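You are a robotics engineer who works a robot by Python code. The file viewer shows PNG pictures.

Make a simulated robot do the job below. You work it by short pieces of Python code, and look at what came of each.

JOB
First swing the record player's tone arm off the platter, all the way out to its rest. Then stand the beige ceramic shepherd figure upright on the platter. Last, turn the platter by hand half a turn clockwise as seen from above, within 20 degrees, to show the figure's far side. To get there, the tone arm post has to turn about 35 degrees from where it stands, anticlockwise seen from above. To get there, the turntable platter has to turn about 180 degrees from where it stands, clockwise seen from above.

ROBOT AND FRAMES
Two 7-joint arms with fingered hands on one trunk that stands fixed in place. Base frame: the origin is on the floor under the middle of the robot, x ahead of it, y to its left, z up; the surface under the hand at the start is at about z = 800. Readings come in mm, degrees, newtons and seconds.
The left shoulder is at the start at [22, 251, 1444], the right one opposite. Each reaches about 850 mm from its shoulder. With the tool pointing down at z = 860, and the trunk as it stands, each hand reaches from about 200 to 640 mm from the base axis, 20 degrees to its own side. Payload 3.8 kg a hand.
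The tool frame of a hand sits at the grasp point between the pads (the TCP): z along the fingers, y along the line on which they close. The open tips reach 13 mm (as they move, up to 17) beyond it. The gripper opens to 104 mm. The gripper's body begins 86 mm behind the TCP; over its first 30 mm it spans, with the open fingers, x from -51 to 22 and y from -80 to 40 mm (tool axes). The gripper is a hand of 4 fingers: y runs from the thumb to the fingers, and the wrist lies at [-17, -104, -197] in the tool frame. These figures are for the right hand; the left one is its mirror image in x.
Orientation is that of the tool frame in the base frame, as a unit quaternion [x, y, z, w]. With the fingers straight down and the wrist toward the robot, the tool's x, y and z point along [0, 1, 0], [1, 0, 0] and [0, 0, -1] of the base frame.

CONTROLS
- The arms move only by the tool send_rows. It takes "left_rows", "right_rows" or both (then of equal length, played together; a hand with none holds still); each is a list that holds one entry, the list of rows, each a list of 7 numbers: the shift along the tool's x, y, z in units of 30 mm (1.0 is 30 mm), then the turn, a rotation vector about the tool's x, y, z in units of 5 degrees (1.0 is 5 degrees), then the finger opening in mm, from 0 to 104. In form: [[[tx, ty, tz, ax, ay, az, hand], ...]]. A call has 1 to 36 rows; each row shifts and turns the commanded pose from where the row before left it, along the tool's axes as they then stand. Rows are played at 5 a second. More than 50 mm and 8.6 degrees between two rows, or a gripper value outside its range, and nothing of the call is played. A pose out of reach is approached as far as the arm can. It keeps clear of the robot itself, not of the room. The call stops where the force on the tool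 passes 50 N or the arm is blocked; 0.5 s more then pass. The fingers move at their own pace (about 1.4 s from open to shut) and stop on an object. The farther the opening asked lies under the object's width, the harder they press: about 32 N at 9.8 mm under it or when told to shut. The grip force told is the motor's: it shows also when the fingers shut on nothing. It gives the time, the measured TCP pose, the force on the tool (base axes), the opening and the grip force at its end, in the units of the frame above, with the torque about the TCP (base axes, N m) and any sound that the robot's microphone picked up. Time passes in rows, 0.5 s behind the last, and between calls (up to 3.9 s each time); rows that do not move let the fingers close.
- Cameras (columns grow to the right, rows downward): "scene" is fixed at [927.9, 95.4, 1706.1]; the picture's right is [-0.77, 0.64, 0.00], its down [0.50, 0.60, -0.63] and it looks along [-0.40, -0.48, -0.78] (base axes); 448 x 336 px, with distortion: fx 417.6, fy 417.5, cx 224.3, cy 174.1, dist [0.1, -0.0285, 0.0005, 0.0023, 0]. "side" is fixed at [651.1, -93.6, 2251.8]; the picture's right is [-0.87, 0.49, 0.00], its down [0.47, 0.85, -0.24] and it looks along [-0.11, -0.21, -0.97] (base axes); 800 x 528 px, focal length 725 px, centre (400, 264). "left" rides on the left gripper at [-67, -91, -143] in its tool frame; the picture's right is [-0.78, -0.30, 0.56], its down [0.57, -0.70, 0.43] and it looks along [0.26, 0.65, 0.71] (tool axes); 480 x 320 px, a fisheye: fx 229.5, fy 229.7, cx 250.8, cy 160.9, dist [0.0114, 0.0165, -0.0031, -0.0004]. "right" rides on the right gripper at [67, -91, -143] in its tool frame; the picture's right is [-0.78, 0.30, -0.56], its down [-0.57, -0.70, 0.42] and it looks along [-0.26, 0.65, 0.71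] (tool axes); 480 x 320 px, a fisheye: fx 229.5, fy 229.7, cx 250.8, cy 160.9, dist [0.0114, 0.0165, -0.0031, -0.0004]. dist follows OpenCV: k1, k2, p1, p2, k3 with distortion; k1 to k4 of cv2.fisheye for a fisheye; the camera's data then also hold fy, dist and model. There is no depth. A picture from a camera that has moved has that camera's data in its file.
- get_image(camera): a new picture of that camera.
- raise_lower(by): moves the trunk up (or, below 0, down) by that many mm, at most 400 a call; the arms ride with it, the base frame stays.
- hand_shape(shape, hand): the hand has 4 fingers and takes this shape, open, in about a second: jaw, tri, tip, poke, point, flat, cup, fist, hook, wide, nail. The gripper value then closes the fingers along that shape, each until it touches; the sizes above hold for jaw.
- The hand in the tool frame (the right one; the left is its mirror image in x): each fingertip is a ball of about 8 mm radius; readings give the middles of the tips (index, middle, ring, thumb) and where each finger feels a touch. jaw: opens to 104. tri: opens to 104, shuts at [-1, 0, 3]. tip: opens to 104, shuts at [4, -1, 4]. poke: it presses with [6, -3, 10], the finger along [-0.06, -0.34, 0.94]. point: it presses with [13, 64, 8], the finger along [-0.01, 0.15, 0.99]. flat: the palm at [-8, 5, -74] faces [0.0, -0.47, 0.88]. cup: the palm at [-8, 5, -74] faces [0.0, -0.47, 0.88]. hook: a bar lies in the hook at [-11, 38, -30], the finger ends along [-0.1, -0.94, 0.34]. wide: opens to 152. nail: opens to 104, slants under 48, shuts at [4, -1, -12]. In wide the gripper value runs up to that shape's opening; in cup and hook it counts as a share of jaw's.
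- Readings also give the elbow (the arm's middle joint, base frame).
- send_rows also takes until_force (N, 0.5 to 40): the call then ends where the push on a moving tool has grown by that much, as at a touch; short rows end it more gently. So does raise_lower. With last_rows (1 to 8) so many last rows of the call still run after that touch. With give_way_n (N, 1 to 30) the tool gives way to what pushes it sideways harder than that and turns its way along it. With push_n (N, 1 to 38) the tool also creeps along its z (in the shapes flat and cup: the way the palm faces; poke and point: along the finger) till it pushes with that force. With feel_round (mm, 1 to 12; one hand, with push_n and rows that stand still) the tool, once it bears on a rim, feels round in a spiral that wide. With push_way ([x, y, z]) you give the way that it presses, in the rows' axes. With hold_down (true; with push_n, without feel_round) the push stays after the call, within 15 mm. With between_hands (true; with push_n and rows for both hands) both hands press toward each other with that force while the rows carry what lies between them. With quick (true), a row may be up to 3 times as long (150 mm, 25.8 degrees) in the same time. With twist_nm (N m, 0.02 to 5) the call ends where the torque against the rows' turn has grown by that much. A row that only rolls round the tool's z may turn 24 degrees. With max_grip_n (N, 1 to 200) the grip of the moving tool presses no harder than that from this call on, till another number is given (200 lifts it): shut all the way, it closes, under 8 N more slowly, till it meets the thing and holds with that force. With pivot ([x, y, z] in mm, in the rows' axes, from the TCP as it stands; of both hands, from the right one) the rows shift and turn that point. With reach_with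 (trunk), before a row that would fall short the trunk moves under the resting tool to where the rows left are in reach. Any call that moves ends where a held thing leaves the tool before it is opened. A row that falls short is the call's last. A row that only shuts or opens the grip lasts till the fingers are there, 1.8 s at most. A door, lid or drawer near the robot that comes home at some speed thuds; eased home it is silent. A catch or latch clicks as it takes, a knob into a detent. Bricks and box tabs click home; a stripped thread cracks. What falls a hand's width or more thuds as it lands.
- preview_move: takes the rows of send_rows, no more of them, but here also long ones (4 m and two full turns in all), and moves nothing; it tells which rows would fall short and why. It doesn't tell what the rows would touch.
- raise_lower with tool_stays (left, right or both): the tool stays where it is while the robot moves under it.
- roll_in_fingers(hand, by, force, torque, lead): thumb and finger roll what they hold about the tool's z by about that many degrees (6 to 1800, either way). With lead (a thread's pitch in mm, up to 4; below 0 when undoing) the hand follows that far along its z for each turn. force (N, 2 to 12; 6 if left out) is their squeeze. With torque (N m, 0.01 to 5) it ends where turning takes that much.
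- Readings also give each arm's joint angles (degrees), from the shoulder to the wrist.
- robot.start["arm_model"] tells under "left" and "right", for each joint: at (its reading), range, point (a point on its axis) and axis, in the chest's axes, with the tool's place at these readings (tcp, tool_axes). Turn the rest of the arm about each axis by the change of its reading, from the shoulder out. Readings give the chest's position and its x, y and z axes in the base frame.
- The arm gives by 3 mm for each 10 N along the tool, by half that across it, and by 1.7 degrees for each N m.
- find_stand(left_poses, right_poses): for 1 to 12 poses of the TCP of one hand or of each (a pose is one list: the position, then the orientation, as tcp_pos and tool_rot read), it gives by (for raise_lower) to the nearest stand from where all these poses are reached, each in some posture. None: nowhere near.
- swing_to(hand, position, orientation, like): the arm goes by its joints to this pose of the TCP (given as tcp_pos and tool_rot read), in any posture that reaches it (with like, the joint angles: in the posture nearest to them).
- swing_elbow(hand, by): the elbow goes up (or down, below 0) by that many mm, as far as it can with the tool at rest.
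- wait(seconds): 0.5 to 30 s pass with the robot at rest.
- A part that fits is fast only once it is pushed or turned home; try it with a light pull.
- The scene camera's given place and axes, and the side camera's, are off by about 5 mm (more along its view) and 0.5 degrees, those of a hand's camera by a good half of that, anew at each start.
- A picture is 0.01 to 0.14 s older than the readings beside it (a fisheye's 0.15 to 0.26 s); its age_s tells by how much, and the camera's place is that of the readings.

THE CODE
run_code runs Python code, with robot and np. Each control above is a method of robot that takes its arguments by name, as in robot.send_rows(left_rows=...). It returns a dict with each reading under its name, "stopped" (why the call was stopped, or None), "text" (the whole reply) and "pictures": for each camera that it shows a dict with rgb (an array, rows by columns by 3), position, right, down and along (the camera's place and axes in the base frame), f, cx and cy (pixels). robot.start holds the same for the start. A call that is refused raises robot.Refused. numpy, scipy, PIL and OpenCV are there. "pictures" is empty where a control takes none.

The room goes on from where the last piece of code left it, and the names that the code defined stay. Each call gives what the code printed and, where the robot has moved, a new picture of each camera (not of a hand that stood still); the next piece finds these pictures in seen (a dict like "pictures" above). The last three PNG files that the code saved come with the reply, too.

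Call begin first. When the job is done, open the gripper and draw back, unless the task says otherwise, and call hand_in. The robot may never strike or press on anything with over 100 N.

Request:
begin()

```text
The code runs in /workdir/runs/start0.
time_s: 0.0
left_tcp_pos: [494.9, -60.9, 1184.0]
left_tool_rot: [0.707, 0.707, 0.0, -0.001]
left_contact_force: [0.3, -0.3, 0.3]
left_wrist_torque: [0.0, 0.01, -0.02]
left_width: 103.6
left_gripper_force: 0.1
left_shape: jaw
left_fingertips: [[-12.3, 58.5, 3.8], [11.2, 60.8, 4.4], [34.6, 60.1, -0.1], [-0.5, -59.4, 1.0]]
left_joint angles: [61.0, 2.0, -67.6, 92.7, 22.8, -99.5, 69.7]
left_elbow: [309.5, 233.2, 1296.8]
right_tcp_pos: [307.9, -393.2, 1173.2]
right_tool_rot: [0.707, 0.707, 0.0, -0.002]
right_contact_force: [0.3, -0.8, -0.1]
right_wrist_torque: [0.0, 0.01, 0.01]
right_width: 103.4
right_gripper_force: 0.0
right_shape: jaw
right_fingertips: [[12.1, 59.0, 3.1], [-11.1, 60.3, 3.7], [-34.8, 59.4, -0.1], [0.0, -60.1, 0.8]]
right_joint angles: [1.9, 119.8, -39.6, 144.1, 19.5, -31.3, 96.0]
right_elbow: [38.7, -540.9, 1586.5]
trunk travel left (down, up): [-594.0, 162.0]
chest position: [5.8, -2.8, 1443.8]
chest axes: [[1.0, 0.0, -0.0085], [0.0, 1.0, 0.0015], [0.0085, -0.0015, 1.0]]
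at 0 s; pictures: scene, right, left, side
```

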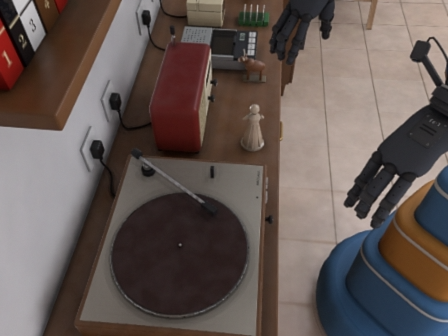

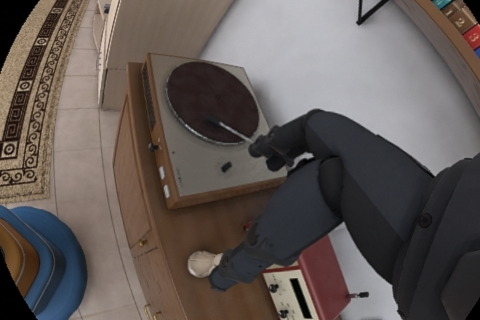

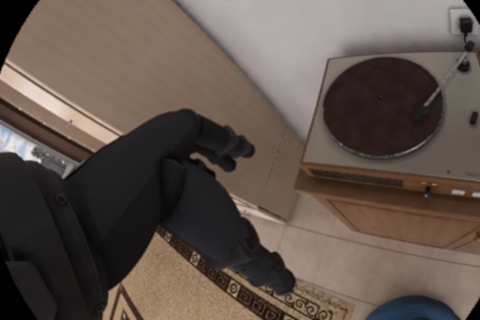

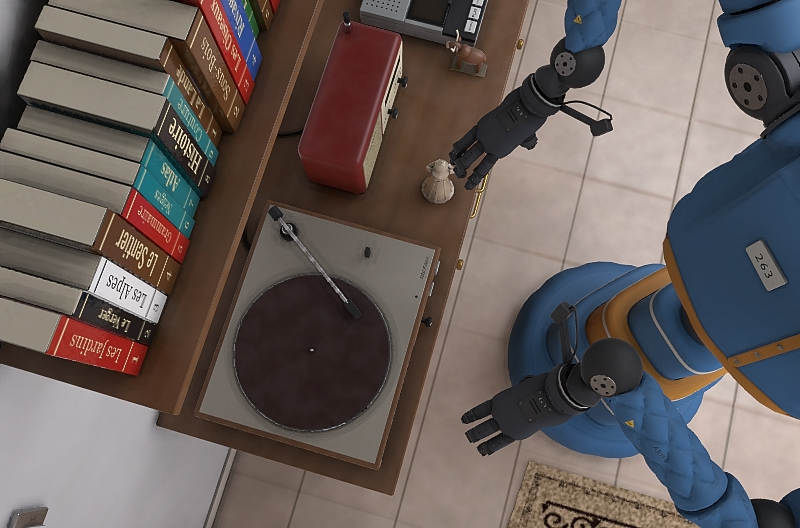

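```python
import cv2, json
from PIL import Image
S=robot.start
print(S.keys())
for k,p in S['pictures'].items():
    print(k,{a:(b if a!='rgb' else b.shape) for a,b in p.items()})
print(json.dumps(S['arm_model'],default=str))
def save(img,name,box=None,sc=3):
    if box: img=img[box[1]:box[3],box[0]:box[2]]
    im=cv2.resize(img,None,fx=sc,fy=sc,interpolation=cv2.INTER_CUBIC)
    Image.fromarray(im).save(name)
P0=S['pictures']
save(P0['side']['rgb'],'a.png',(180,130,500,490),3)
save(P0['scene']['rgb'],'b.png',(60,30,320,336),4)
save(P0['right']['rgb'],'c.png',(100,30,380,320),4)
```

```text
dict_keys(['stopped', 'text', 'time_s', 'left_tcp_pos', 'left_tool_rot', 'left_contact_force', 'left_wrist_torque', 'left_width', 'left_gripper_force', 'left_shape', 'left_fingertips', 'left_joint angles', 'left_elbow', 'right_tcp_pos', 'right_tool_rot', 'right_contact_force', 'right_wrist_torque', 'right_width', 'right_gripper_force', 'right_shape', 'right_fingertips', 'right_joint angles', 'right_elbow', 'trunk travel left (down, up)', 'chest position', 'chest axes', 'pictures', 'arm_model'])
scene {'position': array([ 927.9,   95.4, 1706.1]), 'right': array([-0.7691,  0.6392,  0.    ]), 'down': array([ 0.4988,  0.6002, -0.6253]), 'along': array([-0.3996, -0.4809, -0.7804]), 'f': 417.6, 'cx': 224.3, 'cy': 174.1, 'fy': 417.5, 'dist': array([ 0.1   , -0.0285,  0.0005,  0.0023,  0.    ]), 'model': 'radial', 'age_s': 0.114, 'rgb': (336, 448, 3)}
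right {'position': array([ 215.7, -328.2, 1317.2]), 'right': array([ 0.298 , -0.7765,  0.5553]), 'down': array([-0.7012, -0.5727, -0.4246]), 'along': array([ 0.6477, -0.2629, -0.7151]), 'f': 229.5, 'cx': 250.8, 'cy': 160.9, 'fy': 229.7, 'dist': array([ 0.0114,  0.0165, -0.0031, -0.0004]), 'model': 'fisheye', 'age_s': 0.221, 'rgb': (320, 480, 3)}
left {'position': array([ 403.5, -125. , 1327.1]), 'right': array([-0.2964, -0.776 , -0.5566]), 'down': array([-0.7024,  0.5721, -0.4235]), 'along': array([ 0.6471,  0.2654, -0.7147]), 'f': 229.5, 'cx': 250.8, 'cy': 160.9, 'fy': 229.7, 'dist': array([ 0.0114,  0.0165, -0.0031, -0.0004]), 'model': 'fisheye', 'age_s': 0.22, 'rgb': (320, 480, 3)}
side {'position': array([ 651.1,  -93.6, 2251.8]), 'right': array([-0.8734,  0.487 ,  0.    ]), 'down': array([ 0.4733,  0.8489, -0.2351]), 'along': array([-0.1145, -0.2053, -0.972 ]), 'f': 725.3, 'cx': 400.0, 'cy': 264.0, 'age_s': 0.128, 'rgb': (528, 800, 3)}
{"left": {"at": [61.01, 1.99, -67.59, 92.65, 22.8, -99.53, 69.66], "range": [[-66.0, 170.0], [-23.0, 147.0], [-147.0, 147.0], [2.0, 144.0], [-164.0, 164.0], [-115.0, 115.0], [-172.0, 172.0]], "point": [[16.8, 183.8, 0.5], [16.8, 252.9, 0.4], [101.5, 256.1, -46.2], [305.3, 236.5, -145.7], [347.7, 148.2, -127.0], [382.4, -38.8, -57.8], [415.9, -38.8, -101.4]], "axis": [[0.0, -1.0, 0.0015], [0.4828, 0.0013, 0.8757], [-0.8752, -0.0339, 0.4826], [-0.4348, -0.3822, -0.8154], [-0.1713, 0.9241, -0.3417], [-0.7433, -0.3489, -0.5707], [-0.6093, 0.0011, 0.7929]], "slides": [false, false, false, false, false, false, false], "tcp": [488.7, -55.9, -253.3], "tool_axes": [[-0.0004, 1.0, -0.0018], [1.0, 0.0004, 0.0094], [0.0094, -0.0018, -1.0]]}, "right": {"at": [1.94, 119.77, -39.65, 144.14, 19.54, -31.35, 95.98], "range": [[-66.0, 170.0], [-23.0, 147.0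], [-147.0, 147.0], [2.0, 144.0], [-164.0, 164.0], [-115.0, 115.0], [-172.0, 172.0]], "point": [[16.8, -179.4, 1.1], [16.8, -248.4, 1.2], [15.1, -332.3, 49.3], [34.4, -537.4, 146.1], [98.4, -510.9, 74.4], [195.0, -406.3, -69.5], [228.5, -406.3, -113.1]], "axis": [[0.0, -1.0, 0.0015], [-0.9994, 0.0, -0.036], [-0.0179, -0.8673, 0.4975], [0.6136, 0.3833, 0.6903], [0.4769, 0.5168, -0.7109], [0.7887, 0.1053, 0.6057], [0.6091, -0.0006, -0.7931]], "slides": [false, false, false, false, false, false, false], "tcp": [301.2, -389.6, -265.1], "tool_axes": [[-0.0006, 1.0, -0.0012], [1.0, 0.0006, 0.0092], [0.0092, -0.0012, -1.0]]}}
at 0 s; pictures: a.png, b.png, c.png
```

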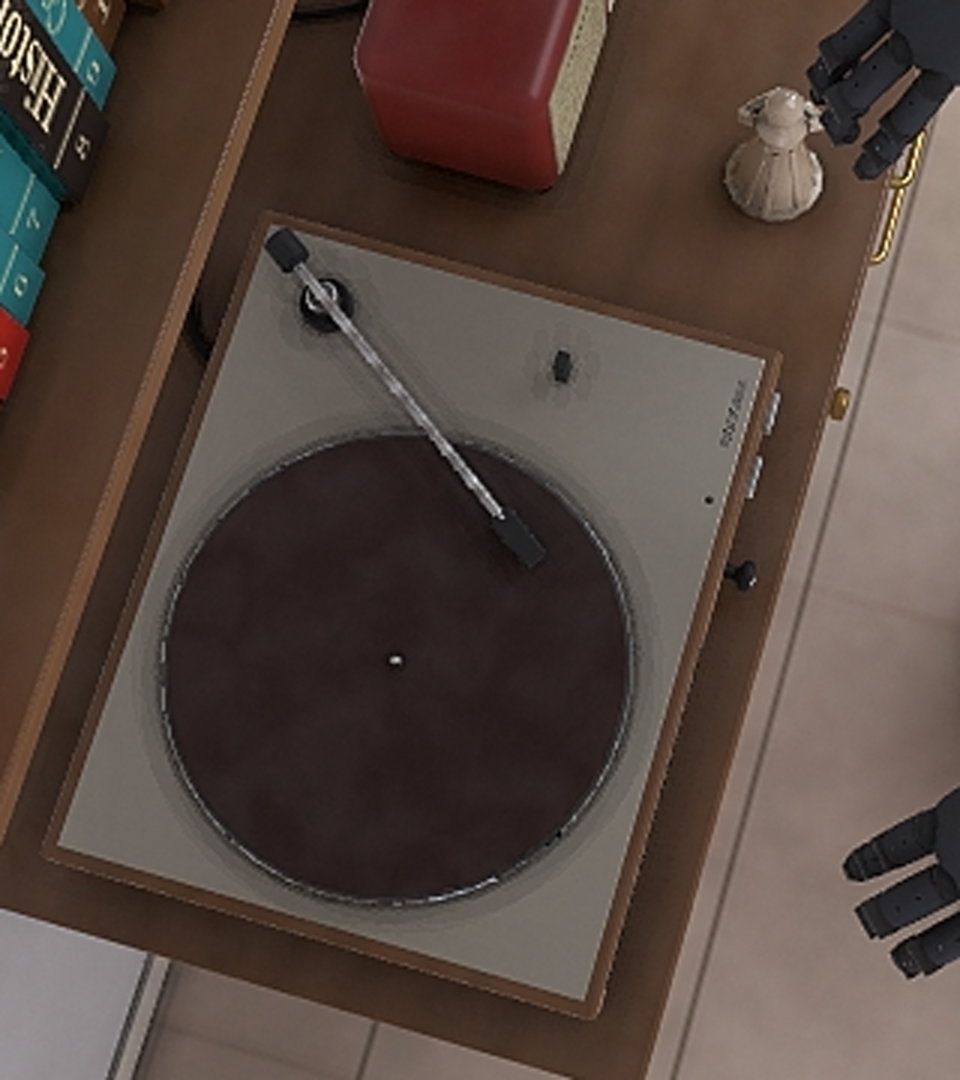

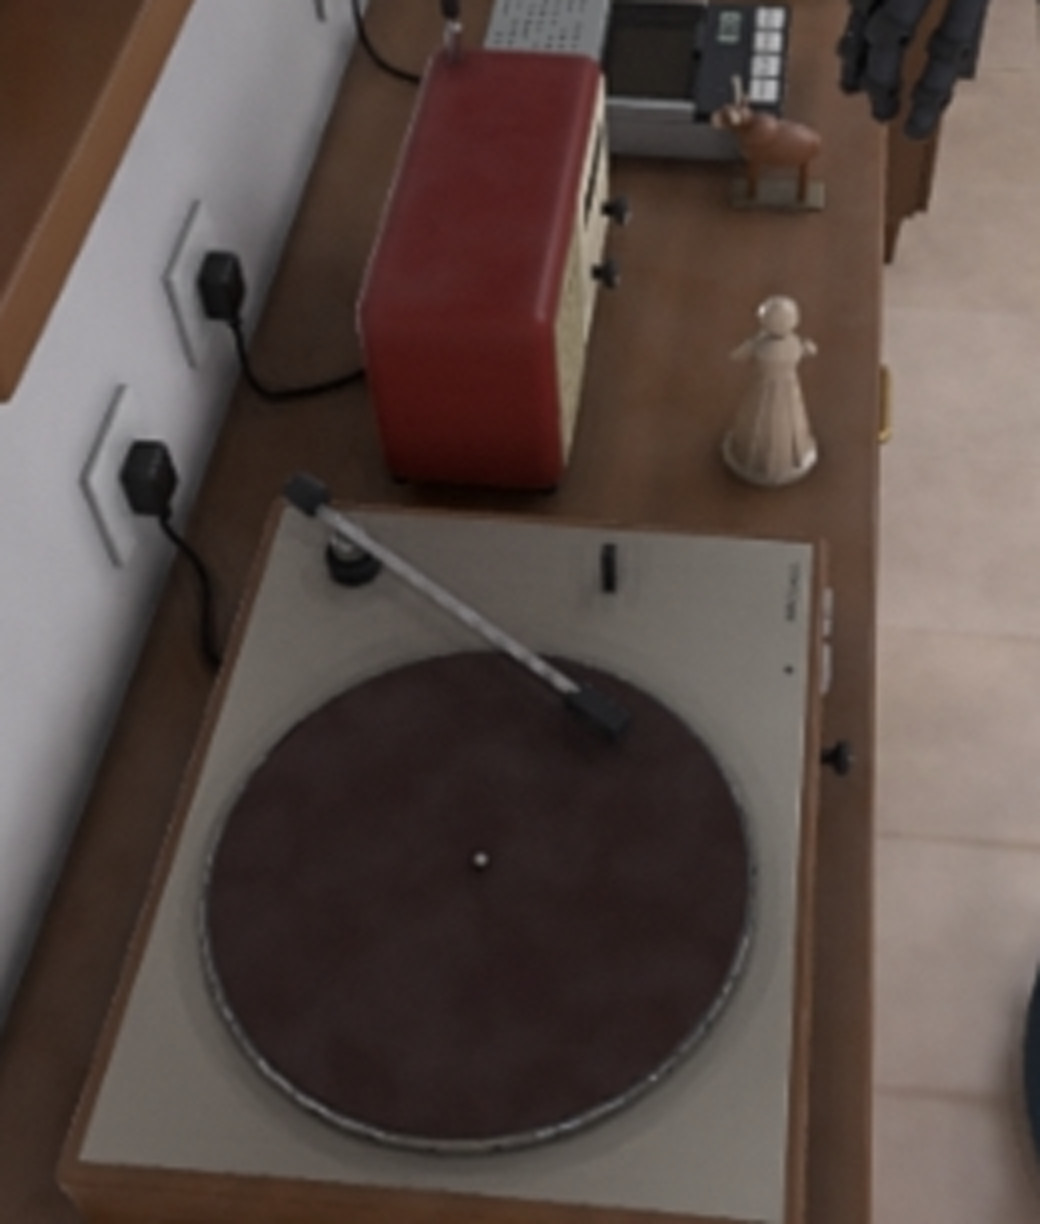

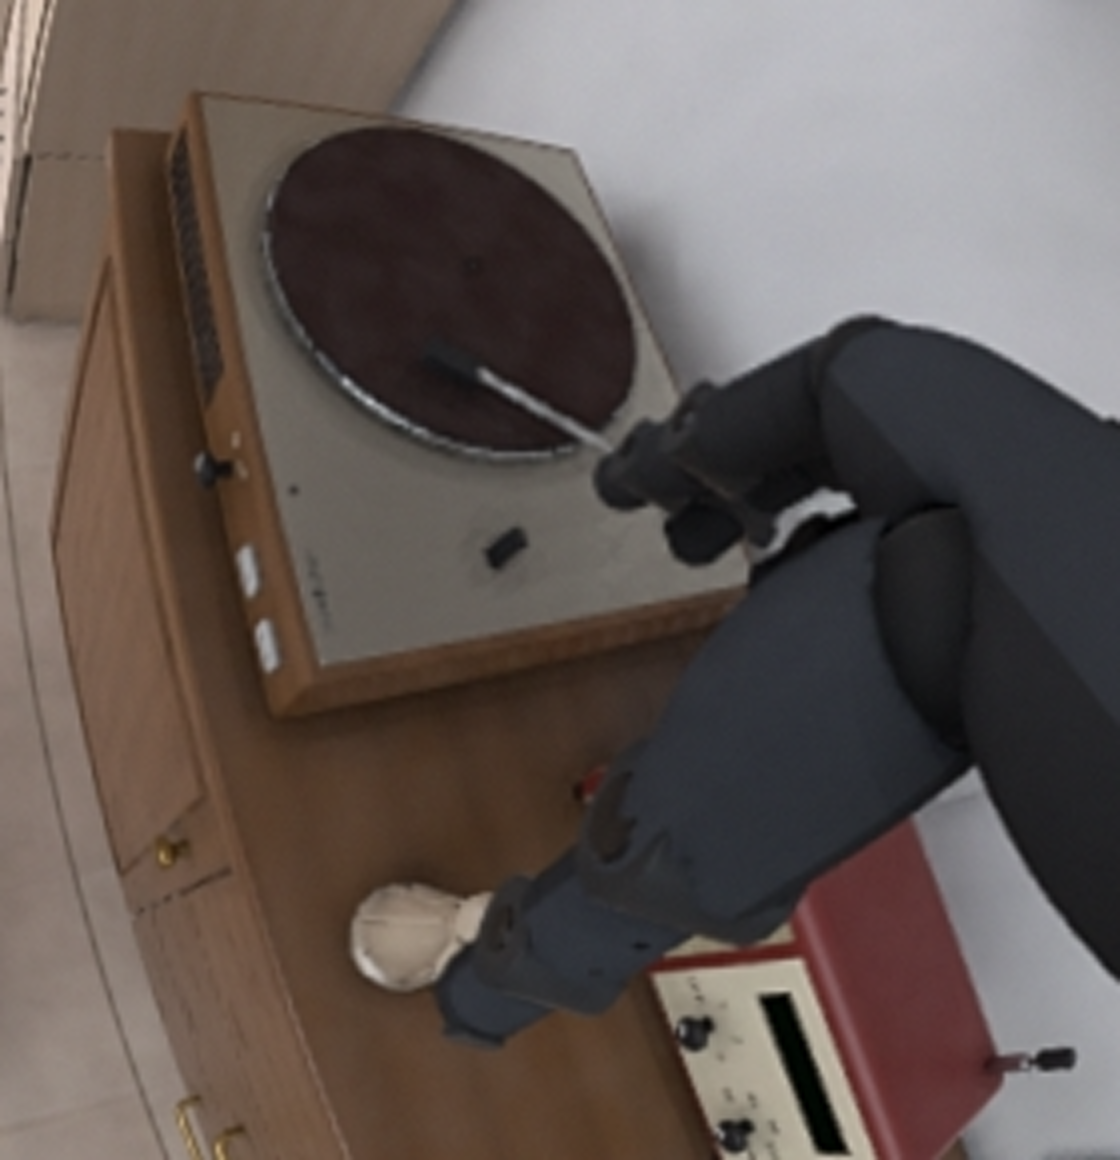

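```python
from scipy.spatial.transform import Rotation as Rot
from scipy.optimize import least_squares
np.set_printoptions(precision=1,suppress=True,linewidth=160)
def camR(p): return np.array([p['right'],p['down'],p['along']],float)
def Kmat(p): return np.array([[p['f'],0,p['cx']],[0,p.get('fy',p['f']),p['cy']],[0,0,1.]])
def proj(p,X):
    X=np.atleast_2d(np.array(X,float)); Xc=(X-p['position'])@camR(p).T
    if p.get('model')=='fisheye':
        r=np.hypot(Xc[:,0],Xc[:,1]); th=np.arctan2(r,Xc[:,2]); k=p['dist']
        td=th*(1+k[0]*th**2+k[1]*th**4+k[2]*th**6+k[3]*th**8)
        return np.c_[p['cx']+p['f']*td*Xc[:,0]/r, p['cy']+p['fy']*td*Xc[:,1]/r]
    d=p.get('dist',np.zeros(5))
    uv,_=cv2.projectPoints(Xc.reshape(-1,1,3),np.zeros(3),np.zeros(3),Kmat(p),np.array(d,float))
    return uv.reshape(-1,2)
def ray(p,uv):
    uv=np.array(uv,float)
    if p.get('model')=='fisheye':
        x=(uv[0]-p['cx'])/p['f']; y=(uv[1]-p['cy'])/p['fy']; td=np.hypot(x,y); k=p['dist']; th=td
        for _ in range(30):
            th=td/(1+k[0]*th**2+k[1]*th**4+k[2]*th**6+k[3]*th**8)
        d=np.array([np.sin(th)*x/td,np.sin(th)*y/td,np.cos(th)])
    else:
        n=cv2.undistortPoints(uv.reshape(1,1,2),Kmat(p),np.array(p.get('dist',np.zeros(5)),float)).ravel()
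        d=np.array([n[0],n[1],1.])
    d=camR(p).T@d
    return d/np.linalg.norm(d)
def onz(p,uv,z):
    d=ray(p,uv); return p['position']+d*(z-p['position'][2])/d[2]
def tri(obs):
    A=np.zeros((3,3));b=np.zeros(3)
    for p,uv in obs:
        d=ray(p,uv);M=np.eye(3)-np.outer(d,d);A+=M;b+=M@p['position']
    X=np.linalg.solve(A,b)
    r=least_squares(lambda X:np.concatenate([proj(p,X)[0]-np.array(uv) for p,uv in obs]),X)
    return r.x,r.fun
def un(uv,box,sc): return (box[0]+(uv[0]+.5)/sc-.5, box[1]+(uv[1]+.5)/sc-.5)
sd=lambda u,v:(P0['side'],un((u,v),(180,130),3))
sc_=lambda u,v:(P0['scene'],un((u,v),(60,30),4))
rt=lambda u,v:(P0['right'],un((u,v),(100,30),4))
lf=lambda u,v:(P0['left'],(u,v))
pts={'spindle':[sd(395,660),sc_(481,859),rt(475,265),lf(380,97)],
'cornerFR':[sd(765,361),sc_(812,545),rt(322,665)],
'cornerFL':[sd(588,999),rt(201,96),lf(303,161)],
'cornerBL':[sd(60,847),sc_(80,1160),rt(572,151),lf(329,59)],
'cornerBR':[sd(274,224),sc_(287,507)],
'dot':[sd(709,499),sc_(789,669),rt(293,490)],
'head':[sd(520,540),sc_(598,712),rt(452,362)],
'tubeend':[sd(502,516),sc_(575,690),rt(480,374)],
'cw':[sd(286,249),sc_(307,494)],
'rest':[sd(562,366),sc_(609,567),rt(506,547)],
'fighead':[sd(782,108),sc_(778,315)],
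'figbase':[sd(774,178),sc_(770,452),rt(405,936)],
'post':[sd(326,303),sc_(353,562)],
}
for k,o in pts.items():
    print(k,*tri(o))
```

```text
spindle [ 715.3 -315.5  899. ] [ 0.7  0.1 -1.1 -0.5 -1.   0.4 -0.5 -0.5]
cornerFR [ 415.5 -374.1  881.8] [ 0.8 -0.1 -1.7 -0.3 -0.8 -0.3]
cornerFL [709.8 -79.4 881.8] [ 0.  -0.1 -0.3  0.3 -0.2 -0.3]
cornerBL [ 953.6 -317.3  878.6] [-0.7  0.8  0.  -1.2 -0.7  0.5 -0.3  0.6]
cornerBR [ 653.8 -614.5  880.2] [ 0.  0. -0. -0.]
dot [ 492.6 -311.1  882.3] [ 0.9  0.4 -1.6 -0.5 -0.4 -0. ]
head [ 612.6 -341.7  914.4] [ 0.3  0.1 -1.  -0.5 -0.7 -0.1]
tubeend [ 615.1 -359.9  918.3] [ 0.4  0.  -1.  -0.4 -0.7 -0.1]
cw [ 654.1 -578.6  924.5] [ 0.4  0.1 -0.5 -0. ]
rest [ 534.4 -430.6  899.1] [ 0.7  0.2 -1.1 -0.2 -0.1 -0. ]
fighead [ 333.2 -501.   941.6] [ 0.9  0.3 -1.3 -0.2]
figbase [ 330.8 -501.4  805.6] [ 0.9  0.  -1.3 -0.1 -0.2 -0.2]
post [ 647.8 -548.4  881.2] [ 0.5  0.1 -0.6 -0.1]
at 0 s; pictures: none, as the robot has not moved
```

```python
def ortho(p,z,x0,x1,y0,y1,s=2,grid=50):
    # image: up = +x, left = +y
    xs=np.arange(x1,x0,-1/s); ys=np.arange(y1,y0,-1/s)
    X,Y=np.meshgrid(xs,ys,indexing='ij')
    uv=proj(p,np.c_[X.ravel(),Y.ravel(),np.full(X.size,z)]).astype(np.float32)
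    im=cv2.remap(p['rgb'],uv[:,0].reshape(X.shape),uv[:,1].reshape(X.shape),cv2.INTER_CUBIC)
    if grid:
        for x in range(int(np.ceil(x0/grid)*grid),int(x1),grid):
            r=int((x1-x)*s); cv2.line(im,(0,r),(12,r),(0,255,0),1); cv2.putText(im,str(x),(14,r+4),0,.4,(0,255,0),1)
            for y in range(int(np.ceil(y0/grid)*grid),int(y1),grid):
                c=int((y1-y)*s); cv2.circle(im,(c,r),1,(0,255,0),-1)
        for y in range(int(np.ceil(y0/grid)*grid),int(y1),grid):
            c=int((y1-y)*s); cv2.putText(im,str(y),(c-15,12),0,.4,(0,255,0),1)
    return im
Image.fromarray(ortho(P0['side'],890,150,1000,-800,0,1.4)).save('a.png')
save(P0['side']['rgb'],'b.png',(400,140,480,220),10)
save(P0['scene']['rgb'],'c.png',(215,90,295,170),10)
rim_side=[sd(163,660),sd(634,660),sd(400,905),sd(400,432),sd(230,840),sd(560,835),sd(235,500),sd(560,490)]
for z in (888,893,898):
    Q=np.array([onz(p,uv,z) for p,uv in rim_side])
    r=least_squares(lambda c:np.hypot(Q[:,0]-c[0],Q[:,1]-c[1])-c[2],[715,-315,150]);print(z,r.x,r.fun)
    Q=np.array([onz(p,uv,z) for p,uv in [sc_(205,900),sc_(752,880),sc_(480,1142),sc_(500,650),sc_(300,1095),sc_(660,1072),sc_(300,725),sc_(690,735)]])
    r=least_squares(lambda c:np.hypot(Q[:,0]-c[0],Q[:,1]-c[1])-c[2],[715,-315,150]);print(z,r.x,r.fun)
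# shelf
print(tri([(P0['side'],(178,414)),(P0['scene'],(62,128))]))
```

```text
888 [ 715.7 -316.1  148.2] [-0.7 -0.3  0.4 -0.4  0.3 -0.3  0.5  0.5]
888 [ 715.9 -312.5  148.2] [-0.1  0.3 -0.4  2.  -0.3  1.2 -0.6 -2.2]
893 [ 715.4 -315.3  147.6] [-0.7 -0.3  0.4 -0.4  0.3 -0.3  0.5  0.5]
893 [ 717.2 -310.   147.3] [-0.1  0.3 -0.4  2.  -0.3  1.2 -0.6 -2.2]
898 [ 715.2 -314.4  147.1] [-0.7 -0.3  0.4 -0.4  0.3 -0.3  0.5  0.5]
898 [ 718.5 -307.5  146.4] [-0.1  0.3 -0.4  2.  -0.3  1.2 -0.6 -2.2]
(array([ 860. , -242.6, 1402. ]), array([-0.1, -0. ,  0.1,  0. ]))
at 0 s; pictures: a.png, b.png, c.png
```

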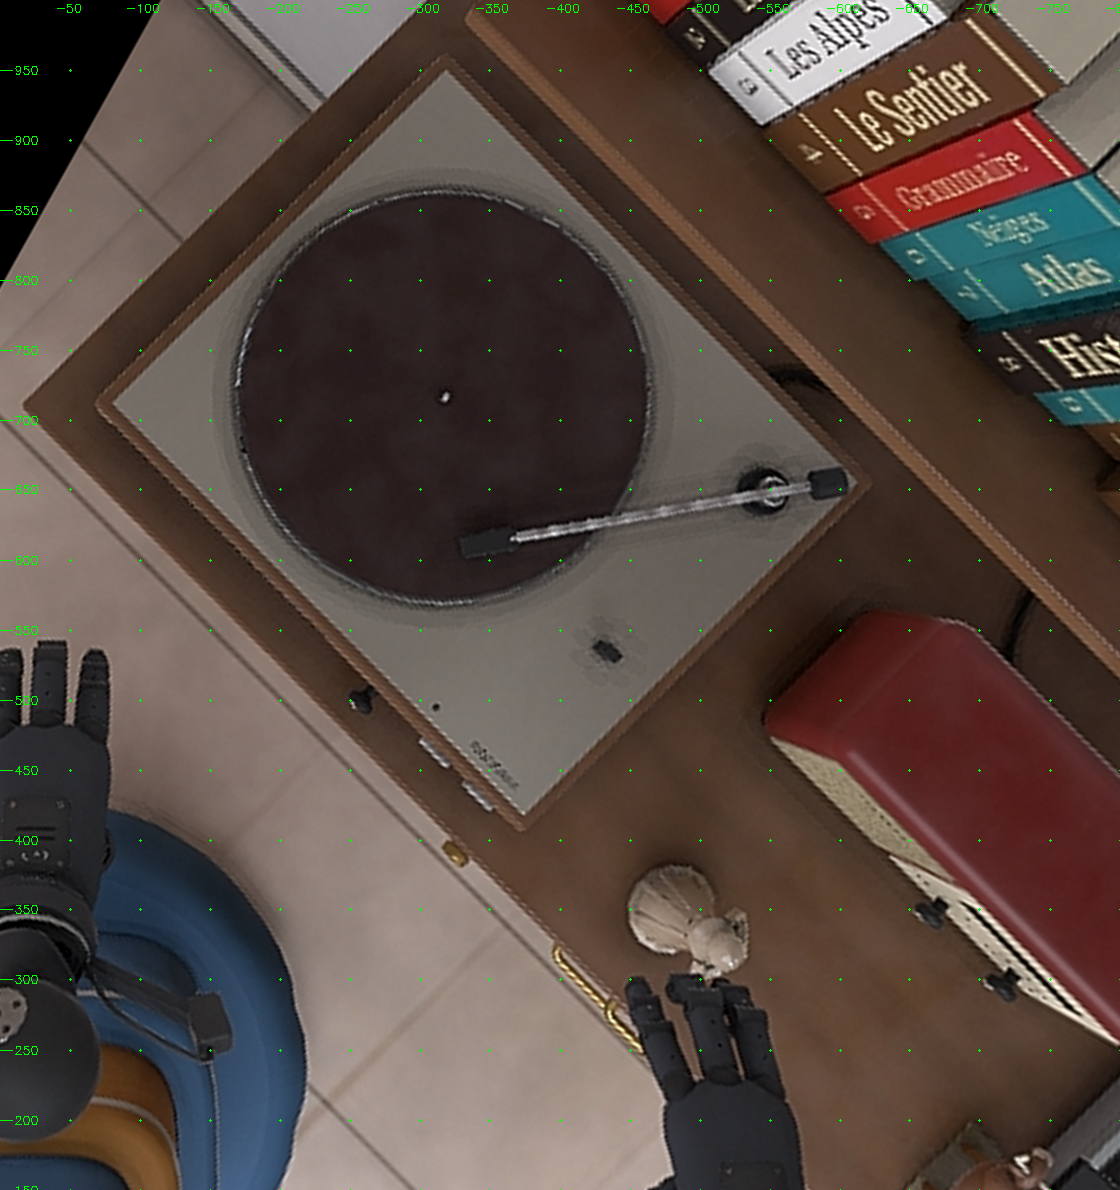

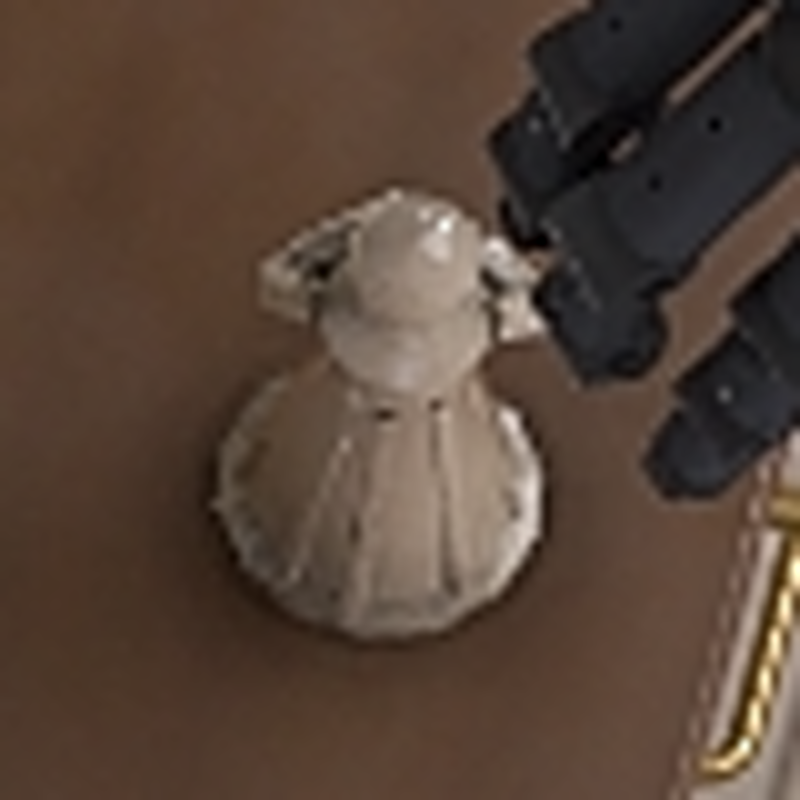

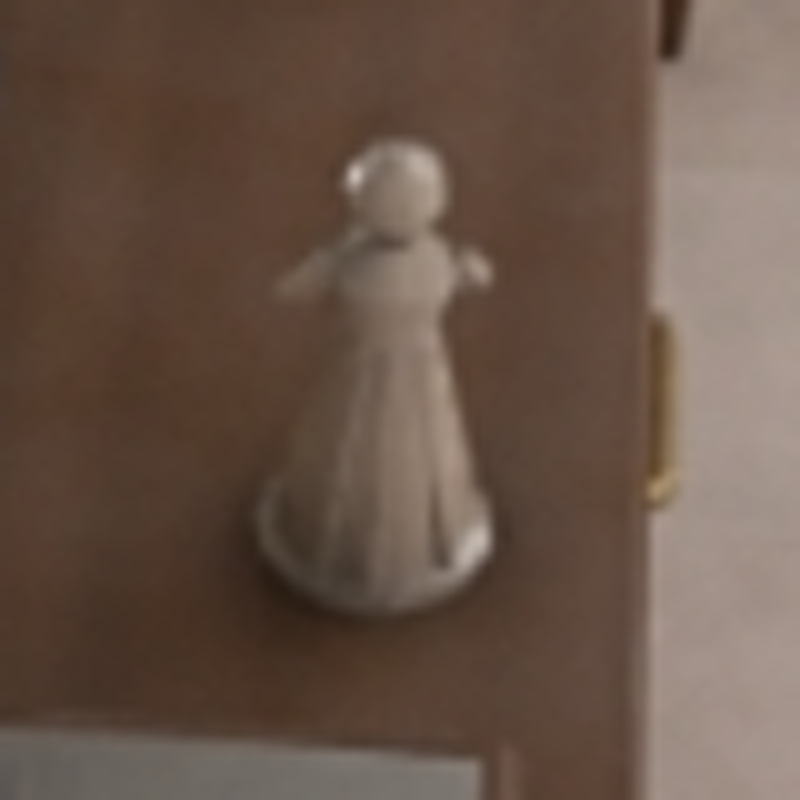

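```python
last=dict(S)
def upd(r,show=True):
    global last
    for k,v in r.items():
        if k not in('pictures',): last[k]=v
    if show:
        print('stopped:',r.get('stopped'))
        for h in ('right',):
            print(h,'pos',last[h+'_tcp_pos'],'rot',last[h+'_tool_rot'],'F',last[h+'_contact_force'],'T',last[h+'_wrist_torque'],'w',last[h+'_width'],'g',last[h+'_gripper_force'],'elbow',last[h+'_elbow'],'q',last[h+'_joint angles'])
    return r
def pose(h='right'): return np.array(last[h+'_tcp_pos'],float),Rot.from_quat(last[h+'_tool_rot'])
Rdown=Rot.from_matrix(np.array([[0,1,0],[1,0,0],[0,0,-1.]]).T)
def Rt(yaw=0,pitch=0,roll=0):
    # yaw about base z; pitch>0 tilts the fingers away from the wrist (forward, toward tool +y); roll about tool y
    return Rot.from_euler('z',yaw,degrees=True)*Rdown*Rot.from_euler('x',-pitch,degrees=True)*Rot.from_euler('y',roll,degrees=True)
def rows_from(poses,p0,R0,w):
    rows=[]
    ws=w if hasattr(w,'__len__') else [w]*len(poses)
    for (p,R),wi in zip(poses,ws):
        t=R0.inv().apply(np.array(p)-p0)/30; a=np.degrees((R0.inv()*R).as_rotvec())/5
        rows.append([float(x) for x in (*t,*a,wi)]); p0=np.array(p,float);R0=R
    return rows
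def line(p0,R0,p1,R1,mm=25,deg=5,ease=True):
    p1=np.array(p1,float); rv=(R0.inv()*R1).as_rotvec()
    n=max(1,int(np.ceil(max(np.linalg.norm(p1-p0)/mm,np.degrees(np.linalg.norm(rv))/deg))))
    s=np.arange(1,n+1)/n
    return [(p0+(p1-p0)*t,R0*Rot.from_rotvec(rv*t)) for t in s]
W={'right':104,'left':104}
def play(poses,h='right',w=None,show=True,**kw):
    if w is None: w=W[h]
    W[h]=w
    p0,R0=pose(h)
    rows=rows_from(poses,p0,R0,w)
    for i in range(0,len(rows),36):
        r=robot.send_rows(**{h+'_rows':[rows[i:i+36]]},**kw); upd(r,False)
        if r['stopped']: break
    if show: upd(r)
    return r
def move(p,R=None,h='right',w=None,mm=25,deg=5,show=True,**kw):
    p0,R0=pose(h)
    if R is None: R=R0
    return play(line(p0,R0,p,R,mm,deg),h,w,show,**kw)
def prev(wps,h='right',w=104):
    p0,R0=pose(h)
    r=robot.preview_move(**{h+'_rows':[rows_from(wps,p0,R0,w)]}); print(r['text']); return r
def P7(p,R): return [float(x) for x in (*p,*R.as_quat())]
print(Rt(0,20).as_matrix())
for nm,ps in {'arm':[P7((612,-341,915),Rt(0)),P7((500,-400,915),Rt(35))],
 'arm2':[P7((612,-341,915),Rt(-45)),P7((500,-400,915),Rt(-45))],
 'fig':[P7((331,-501,900),Rt(-45)),P7((331,-501,1050),Rt(-45)),P7((670,-280,990),Rt(-20))],
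 'plat':[P7((620,-400,895),Rt(-20)),P7((585,-315,895),Rt(-20)),P7((715,-185,895),Rt(0))]}.items():
    print(nm,robot.find_stand(right_poses=ps)['text'])
```

```text
[[ 0.   0.9  0.3]
 [ 1.   0.   0. ]
 [ 0.   0.3 -0.9]]
arm by: -200.0
arm2 by: -200.0
fig by: -300.0
plat by: -500.0
at 0 s; pictures: scene, side
```

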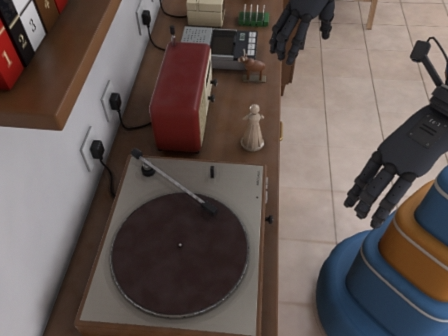

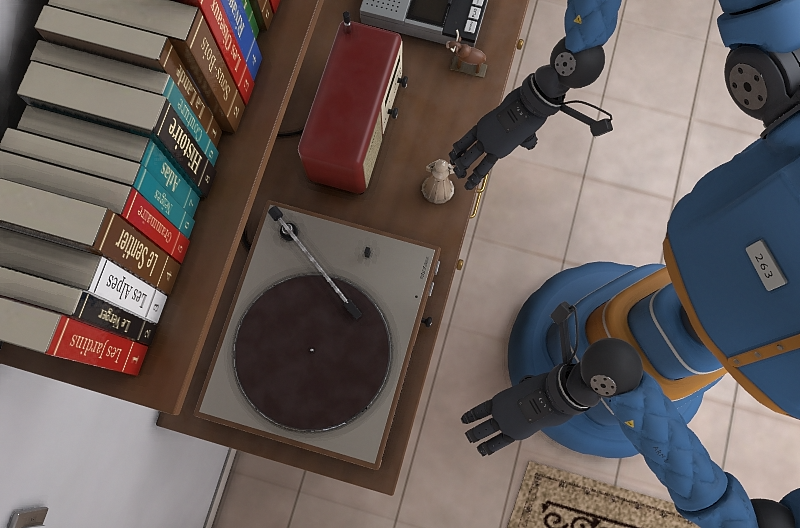

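```python
def fs(ps,h='right'):
    return robot.find_stand(**{h+'_poses':[P7(p,R) for p,R in ps]})['text']
for pit in (0,15,30):
    print(pit,'head',[fs([((612,-341,915),Rt(y,pit))]) for y in (-45,-20,0,10,30)])
    print(pit,'rest',[fs([((500,-400,915),Rt(y,pit))]) for y in (-45,-20,0,20,45)])
    print(pit,'fig',[fs([((331,-501,900),Rt(y,pit))]) for y in (-90,-45,-20,0,20,45)])
    print(pit,'place',[fs([((670,-280,990),Rt(y,pit))]) for y in (-45,-20,0,20,45)])
    print(pit,'platL',[fs([((700,-190,895),Rt(y,pit))]) for y in (-20,0,20)],[fs([((700,-190,895),Rt(y,pit))],'left') for y in (-60,-45,-20,0)])
```

```text
0 head ['by: -200.0', 'by: -200.0', 'by: -200.0', 'by: -200.0', 'by: -300.0']
0 rest ['by: -100.0', 'by: -100.0', 'by: -100.0', 'by: -100.0', 'by: -200.0']
0 fig ['by: 0.0', 'by: 0.0', 'by: 0.0', 'by: 0.0', 'by: -100.0', 'by: -100.0']
0 place ['by: -400.0', 'by: -300.0', 'by: -300.0', 'by: -400.0', 'by: -400.0']
0 platL ['by: -400.0', 'by: -400.0', 'by: -500.0'] ['by: None', 'by: None', 'by: None', 'by: None']
15 head ['by: -200.0', 'by: -200.0', 'by: -200.0', 'by: -200.0', 'by: -300.0']
15 rest ['by: -100.0', 'by: -100.0', 'by: -100.0', 'by: -100.0', 'by: -200.0']
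15 fig ['by: 0.0', 'by: 0.0', 'by: 0.0', 'by: 0.0', 'by: -100.0', 'by: -200.0']
15 place ['by: -300.0', 'by: -200.0', 'by: -200.0', 'by: -300.0', 'by: -500.0']
15 platL ['by: -300.0', 'by: -300.0', 'by: -300.0'] ['by: -500.0', 'by: -500.0', 'by: -500.0', 'by: None']
30 head ['by: -200.0', 'by: -200.0', 'by: -200.0', 'by: -200.0', 'by: -300.0']
30 rest ['by: -100.0', 'by: -100.0', 'by: -100.0', 'by: -100.0', 'by: -200.0']
30 fig ['by: -100.0', 'by: 0.0', 'by: 0.0', 'by: -100.0', 'by: -100.0', 'by: -200.0']
30 place ['by: -300.0', 'by: -200.0', 'by: -200.0', 'by: -200.0', 'by: -400.0']
30 platL ['by: -300.0', 'by: -300.0', 'by: -300.0'] ['by: -500.0', 'by: -500.0', 'by: -500.0', 'by: -500.0']
at 0 s; pictures: scene, side
```

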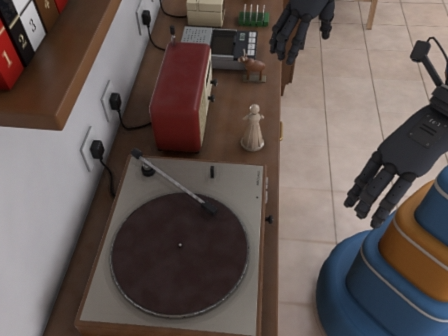

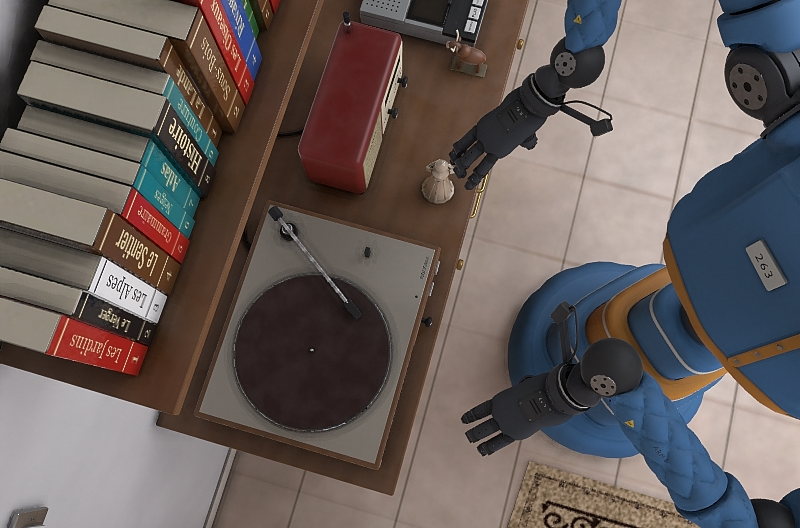

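```python
prev([((450,130,1200),Rt(-30,10))],'left')
prev([((470,-360,1170),Rt(-10,0))],'right')
r=move((450,130,1200),Rt(-30,10),'left',show=False); print(r['stopped'],last['left_tcp_pos'],last['left_elbow'],last['left_joint angles'])
r=move((470,-360,1170),Rt(-10,0))
```

```text
every row is in reach
left fingertips at the last pose, as now bent (base frame): [[493.0, 93.0, 1208.0], [506.0, 112.0, 1207.0], [517.0, 133.0, 1211.0], [397.0, 162.0, 1189.0]]
every row is in reach
right fingertips at the last pose, as now bent (base frame): [[528.0, -357.0, 1169.0], [525.0, -380.0, 1168.0], [520.0, -403.0, 1172.0], [409.0, -348.0, 1170.0]]
None [447.4, 131.7, 1199.2] [212.7, 477.4, 1308.2] [50.4, 49.1, -57.8, 128.9, 39.7, -68.6, 41.4]
stopped: None
right pos [469.1, -359.7, 1173.1] rot [0.766, 0.643, -0.002, 0.001] F [0.7, -0.6, 1.1] T [-0.02, 0.01, -0.04] w 103.8 g 0.1 elbow [187.8, -500.7, 1567.7] q [-44.8, 127.6, 16.3, 120.1, 44.8, -39.3, 97.4]
at 5 s; pictures: scene, right, left, side
```

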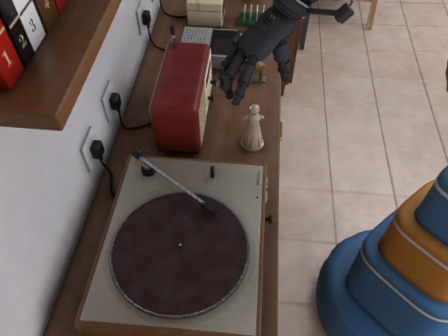

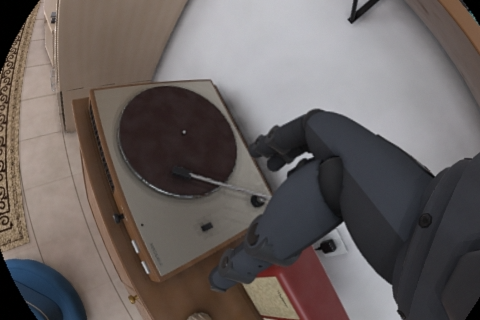

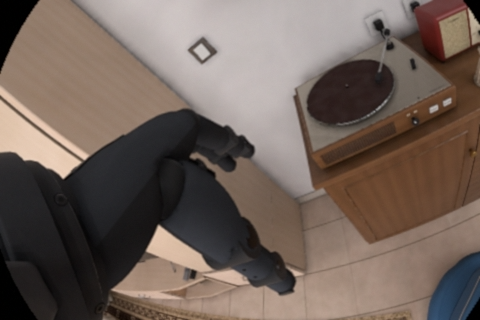

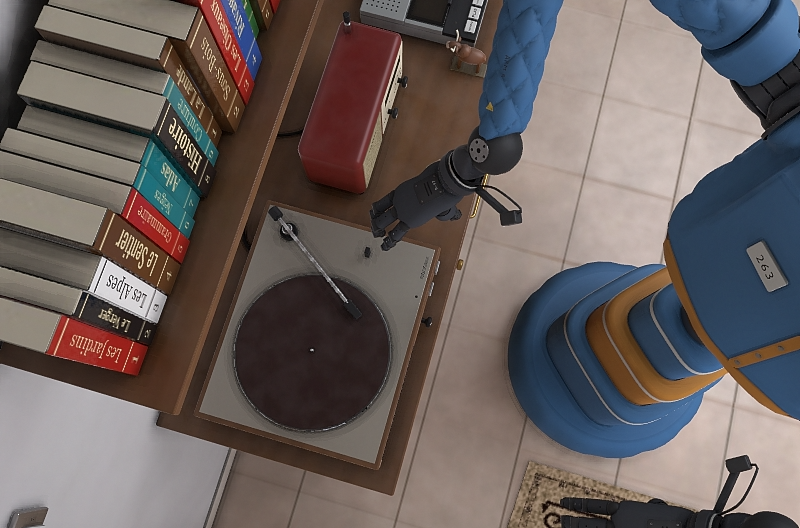

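```python
r=upd(robot.raise_lower(by=-100))
r=upd(robot.raise_lower(by=-150,tool_stays='right'))
print(r['text'])
```

```text
stopped: None
right pos [468.7, -358.6, 1072.1] rot [0.766, 0.643, -0.002, 0.001] F [-0.1, 0.5, -0.1] T [0.01, 0.03, 0.07] w 103.8 g 0.1 elbow [174.3, -522.8, 1439.3] q [-47.5, 119.9, 24.1, 121.5, 46.0, -45.6, 89.8]
stopped: None
right pos [469.2, -360.3, 1073.5] rot [0.766, 0.643, -0.001, 0.001] F [-0.3, 1.0, 0.4] T [0.0, 0.02, 0.0] w 103.8 g 0.1 elbow [127.3, -538.0, 1328.6] q [-12.0, 115.6, 21.3, 126.8, 76.1, -58.2, 66.8]
time_s: 10.0
left_tcp_pos: [447.6, 133.0, 951.2]
left_tool_rot: [0.863, 0.498, 0.045, 0.076]
left_contact_force: [0.2, -0.2, -0.1]
left_wrist_torque: [-0.01, 0.0, -0.01]
left_width: 103.8
left_gripper_force: 0.1
left_shape: jaw
left_fingertips: [[-12.3, 58.5, 3.8], [11.2, 60.8, 4.4], [34.6, 60.1, -0.1], [-0.5, -59.4, 1.0]]
left_joint angles: [37.2, 41.1, -37.7, 136.1, 35.9, -81.4, 31.8]
left_elbow: [209.8, 448.7, 984.7]
right_tcp_pos: [469.2, -360.3, 1073.5]
right_tool_rot: [0.766, 0.643, -0.001, 0.001]
right_contact_force: [-0.3, 1.0, 0.4]
right_wrist_torque: [0.0, 0.02, 0.0]
right_width: 103.8
right_gripper_force: 0.1
right_shape: jaw
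right_fingertips: [[12.1, 59.0, 3.1], [-11.1, 60.3, 3.7], [-34.9, 60.3, 0.5], [0.0, -60.1, 0.8]]
right_joint angles: [-12.0, 115.6, 21.3, 126.8, 76.1, -58.2, 66.8]
right_elbow: [127.3, -538.0, 1328.6]
trunk travel left (down, up): [-344.0, 412.0]
chest position: [38.6, 0.3, 1193.2]
chest axes: [[0.9951, 0.0, -0.0989], [0.0, 1.0, 0.0006], [0.0989, -0.0006, 0.9951]]
at 10 s; pictures: scene, right, left, side
```

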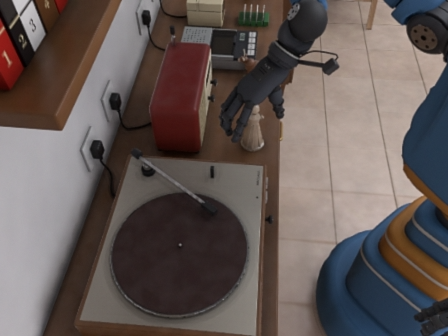

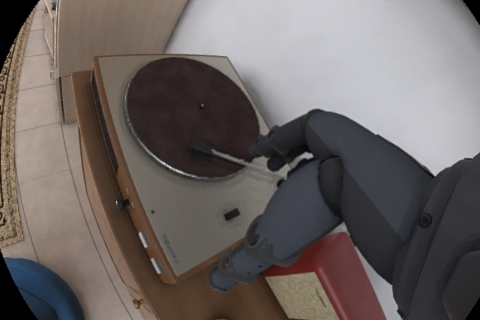

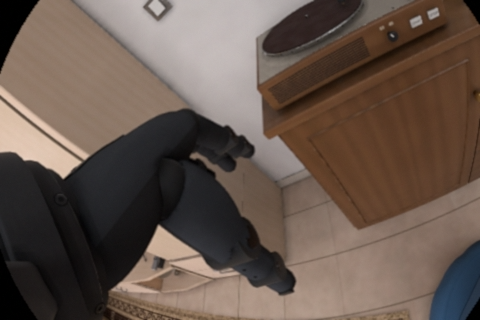

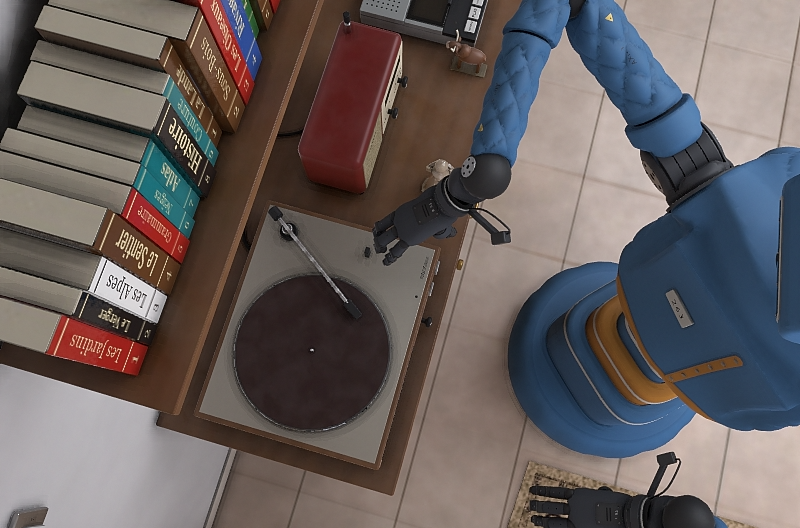

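```python
r=upd(robot.hand_shape(shape='tip',hand='right'))
print(last['right_fingertips'])
prev([((570,-350,1000),Rt(0,10))],w=50)
r=move((570,-350,1000),Rt(0,10),w=50)
print(last['right_fingertips'])
prev([((500,0,1030),Rt(-45,40))],'left')
r=move((500,0,1030),Rt(-45,40),'left',show=False);print(r['stopped'],last['left_tcp_pos'],last['left_elbow'])
a=robot.get_image(camera='right')['pictures']['right']; b=robot.get_image(camera='left')['pictures']['left']
save(a['rgb'],'a.png',(80,40,330,300),4)
save(b['rgb'],'b.png',(230,60,480,300),4)
```

```text
stopped: None
right pos [469.2, -360.4, 1073.0] rot [0.766, 0.643, -0.002, 0.001] F [0.5, -0.3, -0.5] T [-0.03, 0.01, -0.02] w 98.2 g 0.1 elbow [124.2, -535.4, 1326.2] q [-12.1, 115.7, 21.3, 126.8, 76.0, -58.1, 66.9]
[[12.2, 58.4, 3.8], [-10.9, -3.0, -44.0], [-29.1, -6.9, -47.6], [0.0, -60.1, 0.8]]
every row is in reach
right fingertips at the last pose, as now bent (base frame): [[627.0, -337.0, 1006.0], [559.0, -360.0, 1041.0], [555.0, -379.0, 1045.0], [511.0, -349.0, 987.0]]
stopped: None
right pos [570.2, -348.4, 997.2] rot [0.705, 0.704, 0.06, 0.063] F [-0.3, -0.6, 0.3] T [0.06, 0.0, -0.02] w 51.2 g 0.0 elbow [208.6, -513.7, 1305.5] q [-39.7, 122.7, 28.8, 113.1, 50.6, -35.8, 77.3]
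[[10.0, 31.0, 4.3], [-10.9, -2.7, -45.0], [-29.7, -8.2, -53.3], [0.1, -35.2, 3.2]]
every row is in reach
left fingertips at the last pose, as now bent (base frame): [[525.0, -42.0, 1065.0], [542.0, -26.0, 1064.0], [557.0, -8.0, 1067.0], [468.0, 32.0, 989.0]]
None [498.7, 0.5, 1030.8] [235.4, 382.7, 956.1]
at 14 s; pictures: scene, right, left, side, a.png, b.png
```

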